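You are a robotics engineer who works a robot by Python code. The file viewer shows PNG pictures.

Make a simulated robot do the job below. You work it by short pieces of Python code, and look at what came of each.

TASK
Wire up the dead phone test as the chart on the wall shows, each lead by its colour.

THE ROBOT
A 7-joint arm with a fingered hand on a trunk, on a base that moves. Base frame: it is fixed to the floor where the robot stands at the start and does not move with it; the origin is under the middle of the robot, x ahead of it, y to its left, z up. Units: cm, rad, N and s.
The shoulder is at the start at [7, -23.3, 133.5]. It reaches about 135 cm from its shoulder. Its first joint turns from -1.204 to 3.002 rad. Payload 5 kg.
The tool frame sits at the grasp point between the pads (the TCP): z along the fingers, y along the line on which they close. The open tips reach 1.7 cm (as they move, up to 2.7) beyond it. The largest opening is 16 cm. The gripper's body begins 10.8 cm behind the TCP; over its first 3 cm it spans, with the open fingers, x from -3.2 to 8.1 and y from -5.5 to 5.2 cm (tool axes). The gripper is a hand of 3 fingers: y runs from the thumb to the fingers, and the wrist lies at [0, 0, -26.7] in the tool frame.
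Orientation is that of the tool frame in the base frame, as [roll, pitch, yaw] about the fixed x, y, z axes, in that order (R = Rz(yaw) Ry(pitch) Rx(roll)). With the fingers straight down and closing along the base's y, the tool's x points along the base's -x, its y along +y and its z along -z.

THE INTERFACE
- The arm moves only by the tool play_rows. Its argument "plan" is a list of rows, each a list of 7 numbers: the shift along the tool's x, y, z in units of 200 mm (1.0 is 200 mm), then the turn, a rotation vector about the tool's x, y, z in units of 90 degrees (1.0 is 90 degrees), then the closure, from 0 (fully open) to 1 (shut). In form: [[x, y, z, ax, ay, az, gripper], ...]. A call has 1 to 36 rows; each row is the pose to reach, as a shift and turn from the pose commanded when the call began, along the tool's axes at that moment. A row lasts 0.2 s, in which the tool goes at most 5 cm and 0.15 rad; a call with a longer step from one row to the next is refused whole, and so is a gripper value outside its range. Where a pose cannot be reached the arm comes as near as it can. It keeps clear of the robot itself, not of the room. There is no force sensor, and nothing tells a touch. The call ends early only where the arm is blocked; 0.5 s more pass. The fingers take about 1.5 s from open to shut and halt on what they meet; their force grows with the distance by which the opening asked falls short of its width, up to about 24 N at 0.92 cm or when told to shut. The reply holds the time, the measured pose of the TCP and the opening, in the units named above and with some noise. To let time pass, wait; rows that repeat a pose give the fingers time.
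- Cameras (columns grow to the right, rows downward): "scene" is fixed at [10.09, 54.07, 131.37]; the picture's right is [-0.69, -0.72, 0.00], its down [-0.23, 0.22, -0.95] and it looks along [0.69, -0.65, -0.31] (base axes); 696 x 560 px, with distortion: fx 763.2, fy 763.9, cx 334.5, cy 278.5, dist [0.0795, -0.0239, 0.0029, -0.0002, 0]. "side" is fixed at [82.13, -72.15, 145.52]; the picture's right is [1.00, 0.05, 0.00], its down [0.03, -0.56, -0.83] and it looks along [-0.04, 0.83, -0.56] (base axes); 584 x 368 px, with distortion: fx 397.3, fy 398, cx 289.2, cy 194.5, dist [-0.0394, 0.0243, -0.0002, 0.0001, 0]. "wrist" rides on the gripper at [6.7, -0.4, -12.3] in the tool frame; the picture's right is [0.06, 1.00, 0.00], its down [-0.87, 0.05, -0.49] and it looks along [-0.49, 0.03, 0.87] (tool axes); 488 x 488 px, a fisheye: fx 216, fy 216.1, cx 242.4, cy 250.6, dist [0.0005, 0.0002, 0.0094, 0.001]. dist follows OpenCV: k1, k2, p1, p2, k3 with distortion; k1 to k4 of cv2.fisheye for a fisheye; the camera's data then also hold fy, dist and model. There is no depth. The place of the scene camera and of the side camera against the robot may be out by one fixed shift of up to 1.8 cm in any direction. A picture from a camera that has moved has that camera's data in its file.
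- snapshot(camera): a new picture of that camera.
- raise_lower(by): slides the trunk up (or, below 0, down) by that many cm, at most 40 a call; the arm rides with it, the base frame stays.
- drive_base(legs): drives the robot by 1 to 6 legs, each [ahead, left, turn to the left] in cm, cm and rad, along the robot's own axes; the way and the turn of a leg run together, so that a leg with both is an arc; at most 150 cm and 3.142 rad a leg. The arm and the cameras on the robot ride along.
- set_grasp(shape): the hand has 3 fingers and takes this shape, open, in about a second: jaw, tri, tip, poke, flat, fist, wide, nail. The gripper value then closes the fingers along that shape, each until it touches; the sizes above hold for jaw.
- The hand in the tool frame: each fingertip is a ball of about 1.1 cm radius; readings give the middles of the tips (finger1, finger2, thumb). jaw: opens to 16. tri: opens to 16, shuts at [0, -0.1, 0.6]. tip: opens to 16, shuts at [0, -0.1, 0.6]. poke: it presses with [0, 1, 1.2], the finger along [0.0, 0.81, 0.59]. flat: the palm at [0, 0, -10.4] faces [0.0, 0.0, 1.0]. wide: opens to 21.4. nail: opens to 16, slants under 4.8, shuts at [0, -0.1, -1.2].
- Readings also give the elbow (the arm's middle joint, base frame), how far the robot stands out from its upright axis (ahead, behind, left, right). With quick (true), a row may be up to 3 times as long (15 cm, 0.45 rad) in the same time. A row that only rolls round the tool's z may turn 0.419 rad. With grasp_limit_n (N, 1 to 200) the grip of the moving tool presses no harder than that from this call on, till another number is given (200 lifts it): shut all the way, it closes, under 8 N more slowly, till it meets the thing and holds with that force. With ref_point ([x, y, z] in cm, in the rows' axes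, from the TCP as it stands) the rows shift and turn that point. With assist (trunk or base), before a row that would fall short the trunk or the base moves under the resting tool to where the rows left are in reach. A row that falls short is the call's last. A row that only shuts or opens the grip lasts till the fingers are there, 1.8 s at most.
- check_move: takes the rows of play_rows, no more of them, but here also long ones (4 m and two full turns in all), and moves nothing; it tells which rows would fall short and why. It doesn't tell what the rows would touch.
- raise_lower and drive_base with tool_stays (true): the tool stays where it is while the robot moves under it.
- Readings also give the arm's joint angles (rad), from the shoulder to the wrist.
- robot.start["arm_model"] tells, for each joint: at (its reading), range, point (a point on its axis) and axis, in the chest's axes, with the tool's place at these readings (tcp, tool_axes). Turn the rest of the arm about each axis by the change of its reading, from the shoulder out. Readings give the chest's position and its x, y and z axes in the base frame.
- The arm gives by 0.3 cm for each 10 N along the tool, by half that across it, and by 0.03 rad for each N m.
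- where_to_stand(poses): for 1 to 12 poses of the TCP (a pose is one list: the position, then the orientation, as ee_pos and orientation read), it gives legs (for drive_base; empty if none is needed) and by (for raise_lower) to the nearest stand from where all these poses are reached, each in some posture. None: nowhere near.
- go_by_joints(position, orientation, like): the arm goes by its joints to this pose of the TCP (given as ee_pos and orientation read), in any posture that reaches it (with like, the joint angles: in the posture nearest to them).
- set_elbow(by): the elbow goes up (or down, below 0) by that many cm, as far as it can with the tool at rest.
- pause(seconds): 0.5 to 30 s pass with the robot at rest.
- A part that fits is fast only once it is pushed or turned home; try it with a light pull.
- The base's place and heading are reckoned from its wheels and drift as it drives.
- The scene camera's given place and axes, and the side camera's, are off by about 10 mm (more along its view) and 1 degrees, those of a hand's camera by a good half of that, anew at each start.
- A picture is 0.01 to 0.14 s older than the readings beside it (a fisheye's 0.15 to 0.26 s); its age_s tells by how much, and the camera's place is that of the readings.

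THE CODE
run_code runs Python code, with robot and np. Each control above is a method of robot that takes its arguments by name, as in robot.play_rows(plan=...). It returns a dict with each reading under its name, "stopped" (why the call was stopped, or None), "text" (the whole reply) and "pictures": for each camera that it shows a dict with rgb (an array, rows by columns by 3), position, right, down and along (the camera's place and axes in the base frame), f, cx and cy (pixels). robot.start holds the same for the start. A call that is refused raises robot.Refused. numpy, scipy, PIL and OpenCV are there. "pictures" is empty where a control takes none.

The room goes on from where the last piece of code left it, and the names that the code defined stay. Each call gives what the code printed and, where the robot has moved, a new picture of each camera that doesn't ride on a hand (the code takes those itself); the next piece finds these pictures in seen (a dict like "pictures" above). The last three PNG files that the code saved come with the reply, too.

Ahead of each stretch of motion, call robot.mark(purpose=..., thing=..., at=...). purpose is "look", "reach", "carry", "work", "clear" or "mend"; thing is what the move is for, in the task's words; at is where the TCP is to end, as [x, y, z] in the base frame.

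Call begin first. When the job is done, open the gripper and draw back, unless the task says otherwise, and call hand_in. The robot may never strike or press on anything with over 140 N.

Request:
begin()

```text
The code runs in /workdir/runs/start0.
clock: 0.0
ee_pos: [61.34, 32.45, 118.57]
orientation: [-3.141, -0.002, -3.141]
gripper_width: 16.0
shape: jaw
fingertips: [[1.49, 8.96, 0.71], [-1.56, 9.0, 0.72], [0.02, -9.18, 0.54]]
joint angles: [2.012, -0.162, -1.628, 1.522, -1.461, 0.436, 1.696]
elbow: [56.52, -10.49, 156.75]
trunk travel left (down, up): [-72.5, 21.5]
robot x, y, heading: [-0.06, 0.1, -0.0]
stands out: [66.8, 28.0, 42.7, 31.3]
chest position: [0.69, -0.07, 133.42]
chest axes: [[1.0, 0.0, -0.0045], [0.0, 1.0, 0.0002], [0.0045, -0.0002, 1.0]]
at 0 s; pictures: scene, side
```

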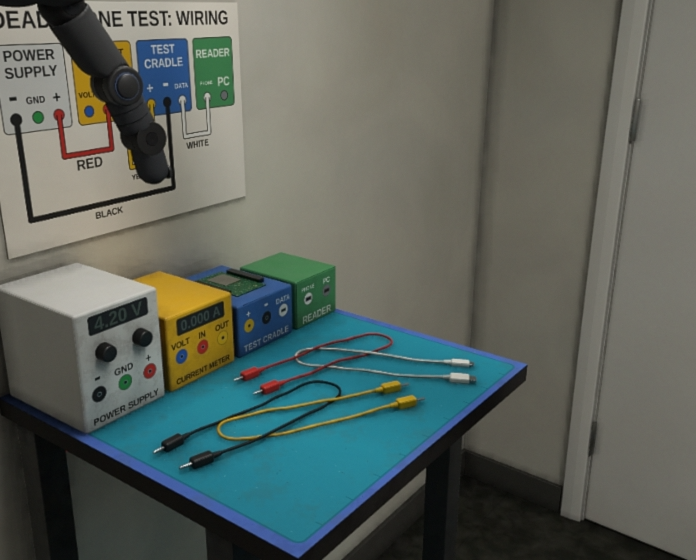

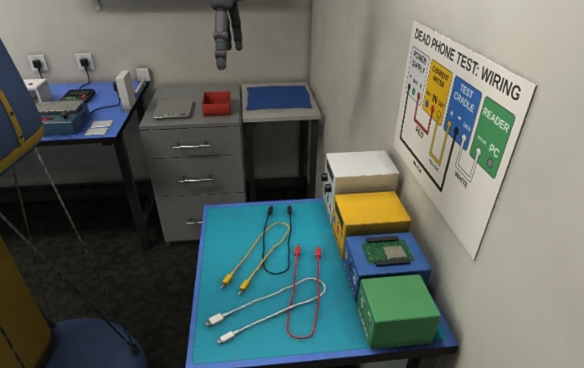

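```python
import cv2, json
from PIL import Image
print(robot.start.keys())
for k,v in robot.start.items():
    if k!='pictures': print(k, v)
P=robot.start['pictures']
for k,v in P.items():
    print(k,{a:b for a,b in v.items() if a!='rgb'})
def save(img,name,s=1,box=None):
    if box is not None:
        img=img[box[1]:box[3],box[0]:box[2]]
    img=cv2.resize(img,None,fx=s,fy=s,interpolation=cv2.INTER_CUBIC)
    Image.fromarray(img).save(name)
w=robot.snapshot(camera='wrist')
print(w.keys())
print({a:b for a,b in w['pictures']['wrist'].items() if a!='rgb'})
save(w['pictures']['wrist']['rgb'],'w.png',2)
save(P['scene']['rgb'],'a.png',3,(0,230,540,560))
save(P['side']['rgb'],'b.png',4,(380,10,560,270))
```

```text
dict_keys(['stopped', 'text', 'clock', 'ee_pos', 'orientation', 'gripper_width', 'shape', 'fingertips', 'joint angles', 'elbow', 'trunk travel left (down, up)', 'robot x, y, heading', 'stands out', 'chest position', 'chest axes', 'pictures', 'arm_model'])
stopped None
text clock: 0.0
ee_pos: [61.34, 32.45, 118.57]
orientation: [-3.141, -0.002, -3.141]
gripper_width: 16.0
shape: jaw
fingertips: [[1.49, 8.96, 0.71], [-1.56, 9.0, 0.72], [0.02, -9.18, 0.54]]
joint angles: [2.012, -0.162, -1.628, 1.522, -1.461, 0.436, 1.696]
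elbow: [56.52, -10.49, 156.75]
trunk travel left (down, up): [-72.5, 21.5]
robot x, y, heading: [-0.06, 0.1, -0.0]
stands out: [66.8, 28.0, 42.7, 31.3]
chest position: [0.69, -0.07, 133.42]
chest axes: [[1.0, 0.0, -0.0045], [0.0, 1.0, 0.0002], [0.0045, -0.0002, 1.0]]
clock 0.0
ee_pos [61.34, 32.45, 118.57]
orientation [-3.141, -0.002, -3.141]
gripper_width 16.0
shape jaw
fingertips [[1.49, 8.96, 0.71], [-1.56, 9.0, 0.72], [0.02, -9.18, 0.54]]
joint angles [2.012, -0.162, -1.628, 1.522, -1.461, 0.436, 1.696]
elbow [56.52, -10.49, 156.75]
trunk travel left (down, up) [-72.5, 21.5]
robot x, y, heading [-0.06, 0.1, -0.0]
stands out [66.8, 28.0, 42.7, 31.3]
chest position [0.69, -0.07, 133.42]
chest axes [[1.0, 0.0, -0.0045], [0.0, 1.0, 0.0002], [0.0045, -0.0002, 1.0]]
arm_model {'at': [2.01184, -0.16249, -1.62769, 1.52175, -1.46102, 0.4372, 1.69611], 'range': [[-1.15192, 2.96706], [-0.40143, 2.56563], [-2.56563, 2.56563], [0.03491, 2.51327], [-1.46608, 1.46608], [-2.00713, 2.00713], [-3.00197, 3.00197]], 'point': [[6.4, -14.5, 0.09], [6.4, -23.29, 0.09], [21.4, -20.56, 7.25], [55.95, -10.49, 23.51], [56.04, 32.02, 20.89], [60.07, 32.51, 12.39], [60.11, 32.51, 6.89]], 'axis': [[0.0, -1.0, 0.0002], [0.431, -0.0002, -0.9024], [0.8905, 0.1619, 0.4253], [-0.4386, 0.0563, 0.8969], [0.8954, 0.1134, 0.4307], [-0.125, 0.9922, -0.0013], [0.0081, -0.0003, -1.0]], 'slides': [False, False, False, False, False, False, False], 'tcp': [60.28, 32.51, -14.29], 'tool_axes': [[-1.0, 0.0, -0.0081], [0.0, 1.0, -0.0003], [0.0081, -0.0003, -1.0]]}
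scene {'position': array([ 10.09,  54.07, 131.37]), 'right': array([-0.6892, -0.7246,  0.    ]), 'down': array([-0.2278,  0.2167, -0.9493]), 'along': array([ 0.6878, -0.6542, -0.3144]), 'f': 763.2, 'cx': 334.5, 'cy': 278.5, 'fy': 763.9, 'dist': array([ 0.0795, -0.0239,  0.0029, -0.0002,  0.    ]), 'model': 'radial', 'age_s': 0.047}
wrist {'position': array([ 54.67,  32.11, 130.95]), 'right': array([-0.0616,  0.9981,  0.001 ]), 'down': array([0.8691, 0.0532, 0.4918]), 'along': array([ 0.4909,  0.0312, -0.8707]), 'f': 216.0, 'cx': 242.4, 'cy': 250.6, 'fy': 216.1, 'dist': array([0.0005, 0.0002, 0.0094, 0.001 ]), 'model': 'fisheye', 'age_s': 0.171}
side {'position': array([ 82.13, -72.15, 145.52]), 'right': array([0.9989, 0.0476, 0.    ]), 'down': array([ 0.0267, -0.5596, -0.8283]), 'along': array([-0.0394,  0.8274, -0.5603]), 'f': 397.3, 'cx': 289.2, 'cy': 194.5, 'fy': 398.0, 'dist': array([-0.0394,  0.0243, -0.0002,  0.0001,  0.    ]), 'model': 'radial', 'age_s': 0.038}
dict_keys(['stopped', 'text', 'taken', 'pictures'])
{'position': array([ 54.67,  32.11, 130.95]), 'right': array([-0.0616,  0.9981,  0.001 ]), 'down': array([0.8691, 0.0532, 0.4918]), 'along': array([ 0.4909,  0.0312, -0.8707]), 'f': 216.0, 'cx': 242.4, 'cy': 250.6, 'fy': 216.1, 'dist': array([0.0005, 0.0002, 0.0094, 0.001 ]), 'model': 'fisheye', 'age_s': 0.171}
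at 0 s; pictures: w.png, a.png, b.png
```

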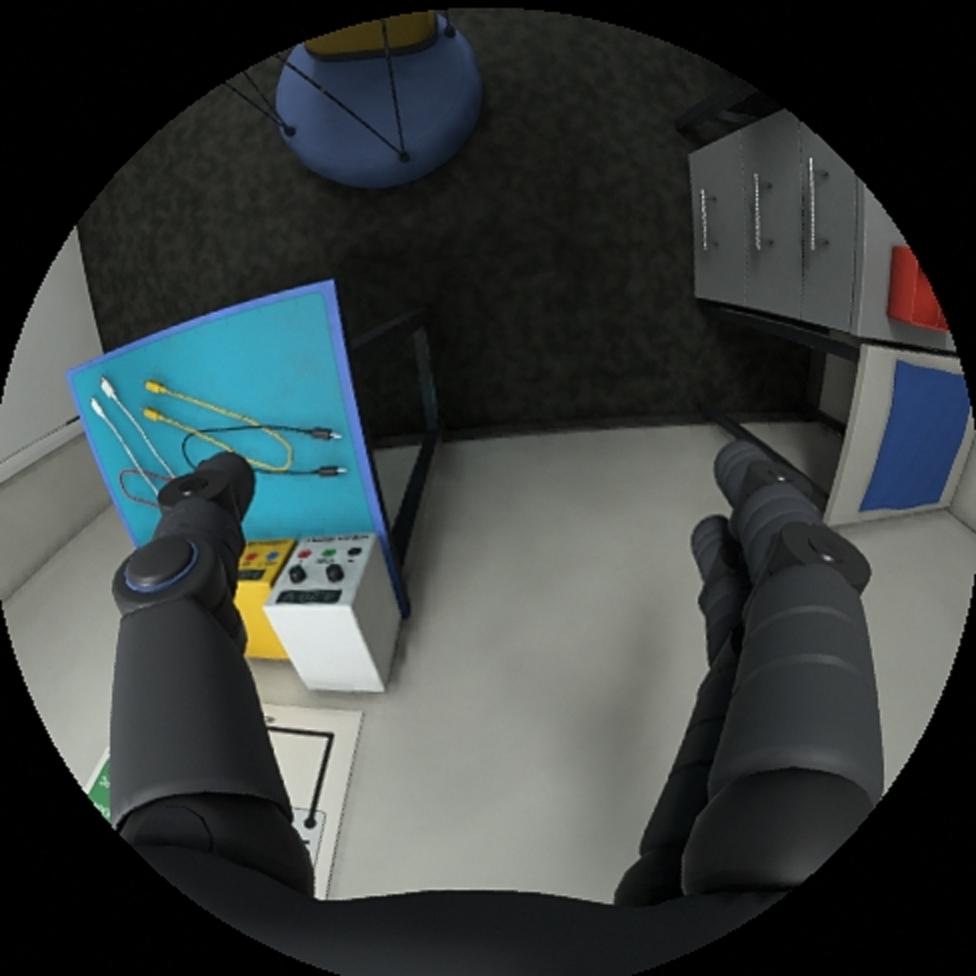

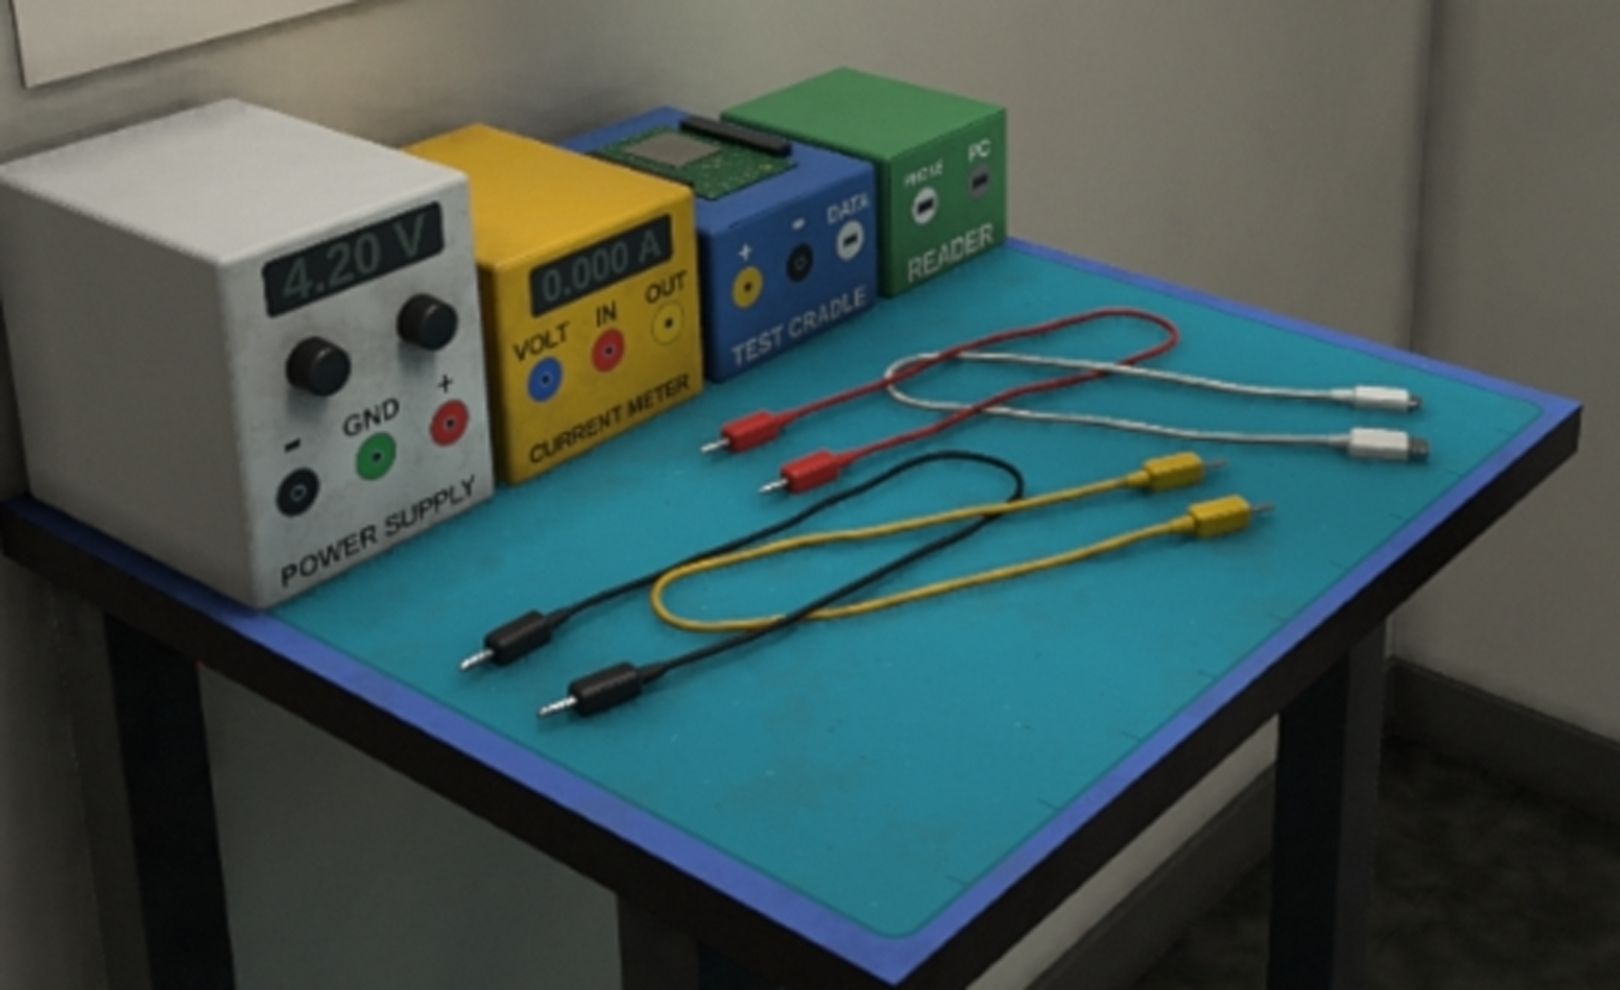

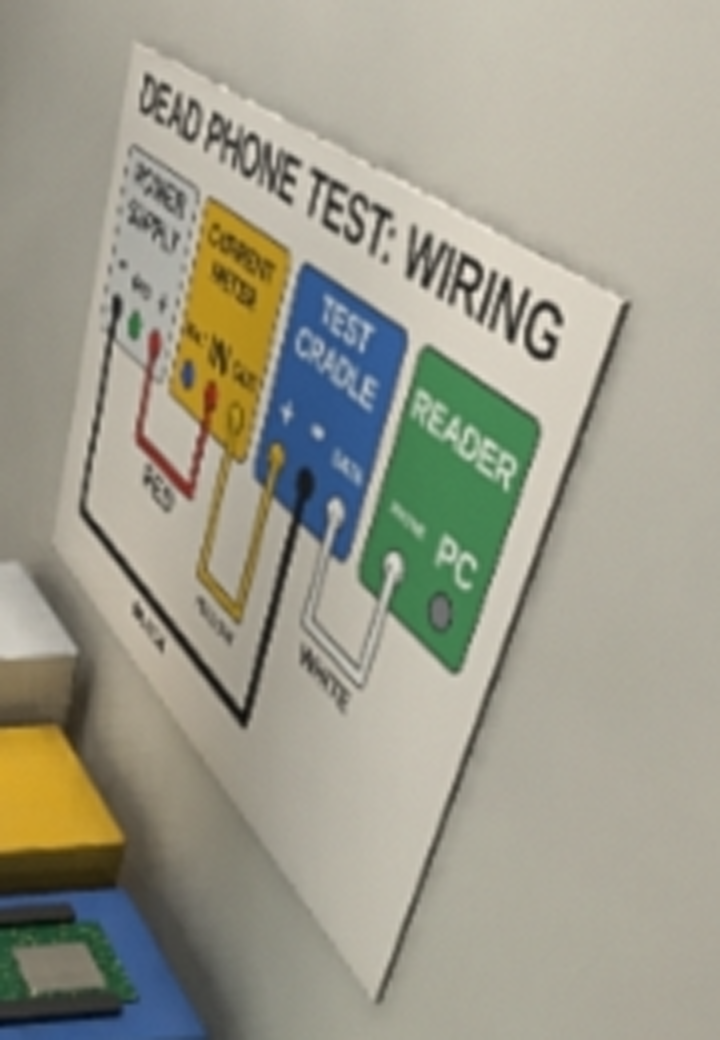

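```python
def avg(cam,n=12):
    ims=[]
    for i in range(n):
        p=robot.snapshot(camera=cam)['pictures'][cam]
        ims.append(p['rgb'].astype(np.float32))
    q=dict(p); q['rgb']=np.clip(np.mean(ims,0)+0.5,0,255).astype(np.uint8); q['f32']=np.mean(ims,0)
    return q
S0=avg('scene',16); D0=avg('side',16); W0=avg('wrist',8)
def gsave(img,name,s,box,step=10,gam=1.0):
    im=img[box[1]:box[3],box[0]:box[2]].astype(np.float32)
    im=cv2.resize(im,None,fx=s,fy=s,interpolation=cv2.INTER_CUBIC)
    im=(np.clip(im/255,0,1)**gam*255).astype(np.uint8).copy()
    if step:
        for x in range((box[0]//step+1)*step,box[2],step):
            X=int((x-box[0]+0.5)*s); cv2.line(im,(X,0),(X,8),(255,255,255),1); cv2.putText(im,str(x),(X-12,20),0,0.4,(255,255,255),1)
        for y in range((box[1]//step+1)*step,box[3],step):
            Y=int((y-box[1]+0.5)*s); cv2.line(im,(0,Y),(8,Y),(255,255,255),1); cv2.putText(im,str(y),(10,Y+4),0,0.4,(255,255,255),1)
    Image.fromarray(im).save(name)
gsave(S0['f32'],'a.png',8,(210,260,350,370),gam=0.75)
gsave(S0['f32'],'b.png',10,(360,340,490,420),gam=0.75)
gsave(D0['f32'],'c.png',6,(180,140,470,368),step=20,gam=0.8)
```

```text
at 0 s; pictures: a.png, b.png, c.png
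```

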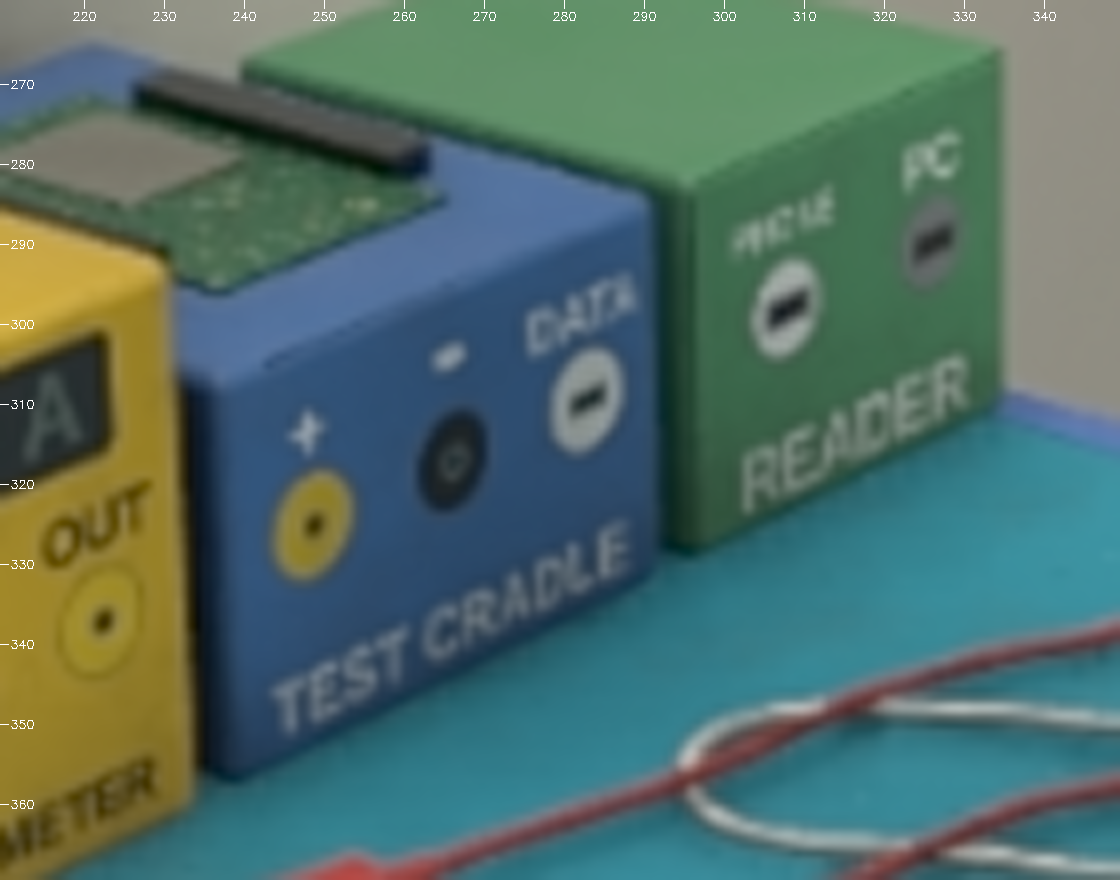

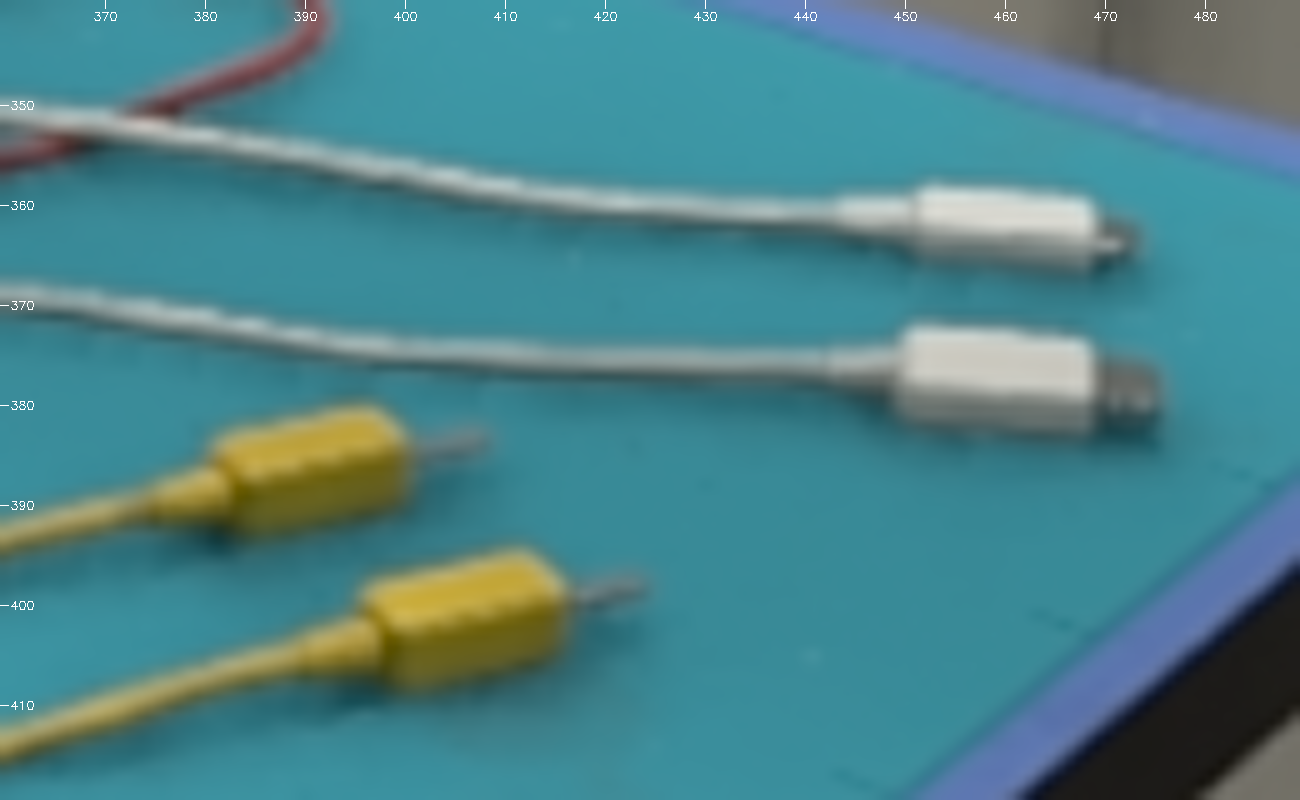

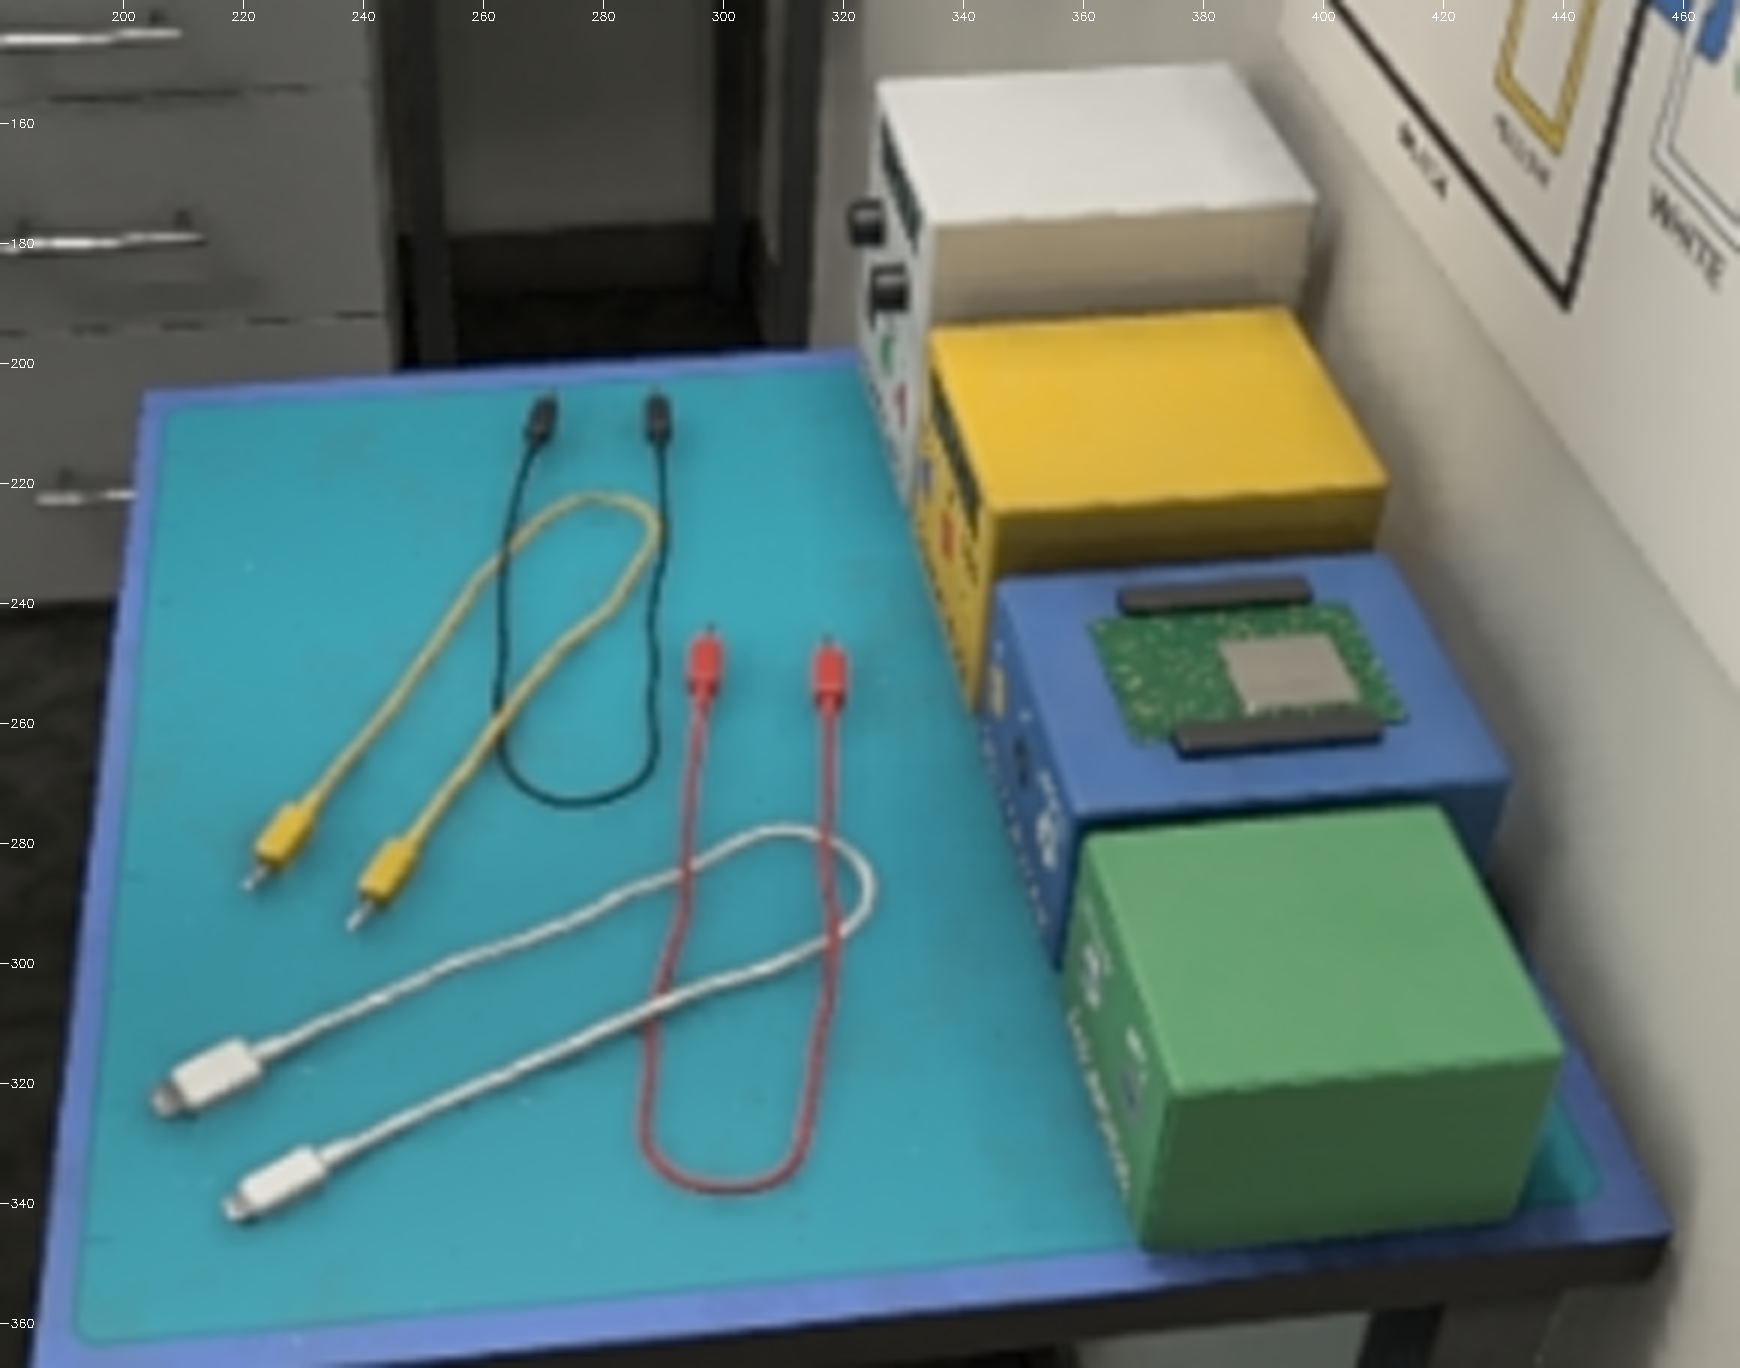

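```python
from scipy.spatial.transform import Rotation as Rot
from scipy.optimize import least_squares
def camR(c):
    M=np.array([c['right'],c['down'],c['along']],float).T
    u,s,vt=np.linalg.svd(M); return u@vt
def projc(c,Pc):
    Pc=np.atleast_2d(Pc); d=c['dist']
    if c['model']=='fisheye':
        r=np.hypot(Pc[:,0],Pc[:,1])+1e-12; th=np.arctan2(r,Pc[:,2])
        td=th*(1+d[0]*th**2+d[1]*th**4+d[2]*th**6+d[3]*th**8)
        x=Pc[:,0]/r*td; y=Pc[:,1]/r*td
    else:
        a=Pc[:,0]/Pc[:,2]; b=Pc[:,1]/Pc[:,2]; r2=a*a+b*b
        k=1+d[0]*r2+d[1]*r2**2+d[4]*r2**3
        x=a*k+2*d[2]*a*b+d[3]*(r2+2*a*a); y=b*k+d[2]*(r2+2*b*b)+2*d[3]*a*b
    return np.c_[c['f']*x+c['cx'],c['fy']*y+c['cy']]
def proj(c,X):
    X=np.atleast_2d(np.array(X,float))
    return projc(c,(X-c['position'])@camR(c))
def rayc(c,uv):
    K=np.array([[c['f'],0,c['cx']],[0,c['fy'],c['cy']],[0,0,1]])
    if c['model']=='fisheye':
        x=(uv[0]-c['cx'])/c['f']; y=(uv[1]-c['cy'])/c['fy']; td=np.hypot(x,y)+1e-12; th=td; d=c['dist']
        for i in range(30):
            th-= (th*(1+d[0]*th**2+d[1]*th**4+d[2]*th**6+d[3]*th**8)-td)/(1+3*d[0]*th**2+5*d[1]*th**4+7*d[2]*th**6+9*d[3]*th**8)
        return np.array([x/td*np.sin(th),y/td*np.sin(th),np.cos(th)])
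    p=cv2.undistortPoints(np.array([[uv]],float),K,np.array(c['dist']))[0,0]
    v=np.array([p[0],p[1],1.]); return v/np.linalg.norm(v)
def ray(c,uv): return camR(c)@rayc(c,uv)
def tri(obs):
    A=np.zeros((3,3)); b=np.zeros(3)
    for c,uv in obs:
        d=ray(c,uv); M=np.eye(3)-np.outer(d,d); A+=M; b+=M@c['position']
    X=np.linalg.solve(A,b)
    return X,[np.round(proj(c,X)[0]-uv,1) for c,uv in obs]
def onz(c,uv,z):
    d=ray(c,uv); return c['position']+d*(z-c['position'][2])/d[2]
np.set_printoptions(precision=2,suppress=True,linewidth=160)
gsave(S0['f32'],'a.png',7,(0,255,240,480),step=10,gam=0.75)
gsave(S0['f32'],'b.png',5,(220,240,540,560),step=20,gam=0.75)
gsave(W0['f32'],'c.png',7,(25,130,220,360),step=10,gam=0.8)
```

```text
at 0 s; pictures: a.png, b.png, c.png
```

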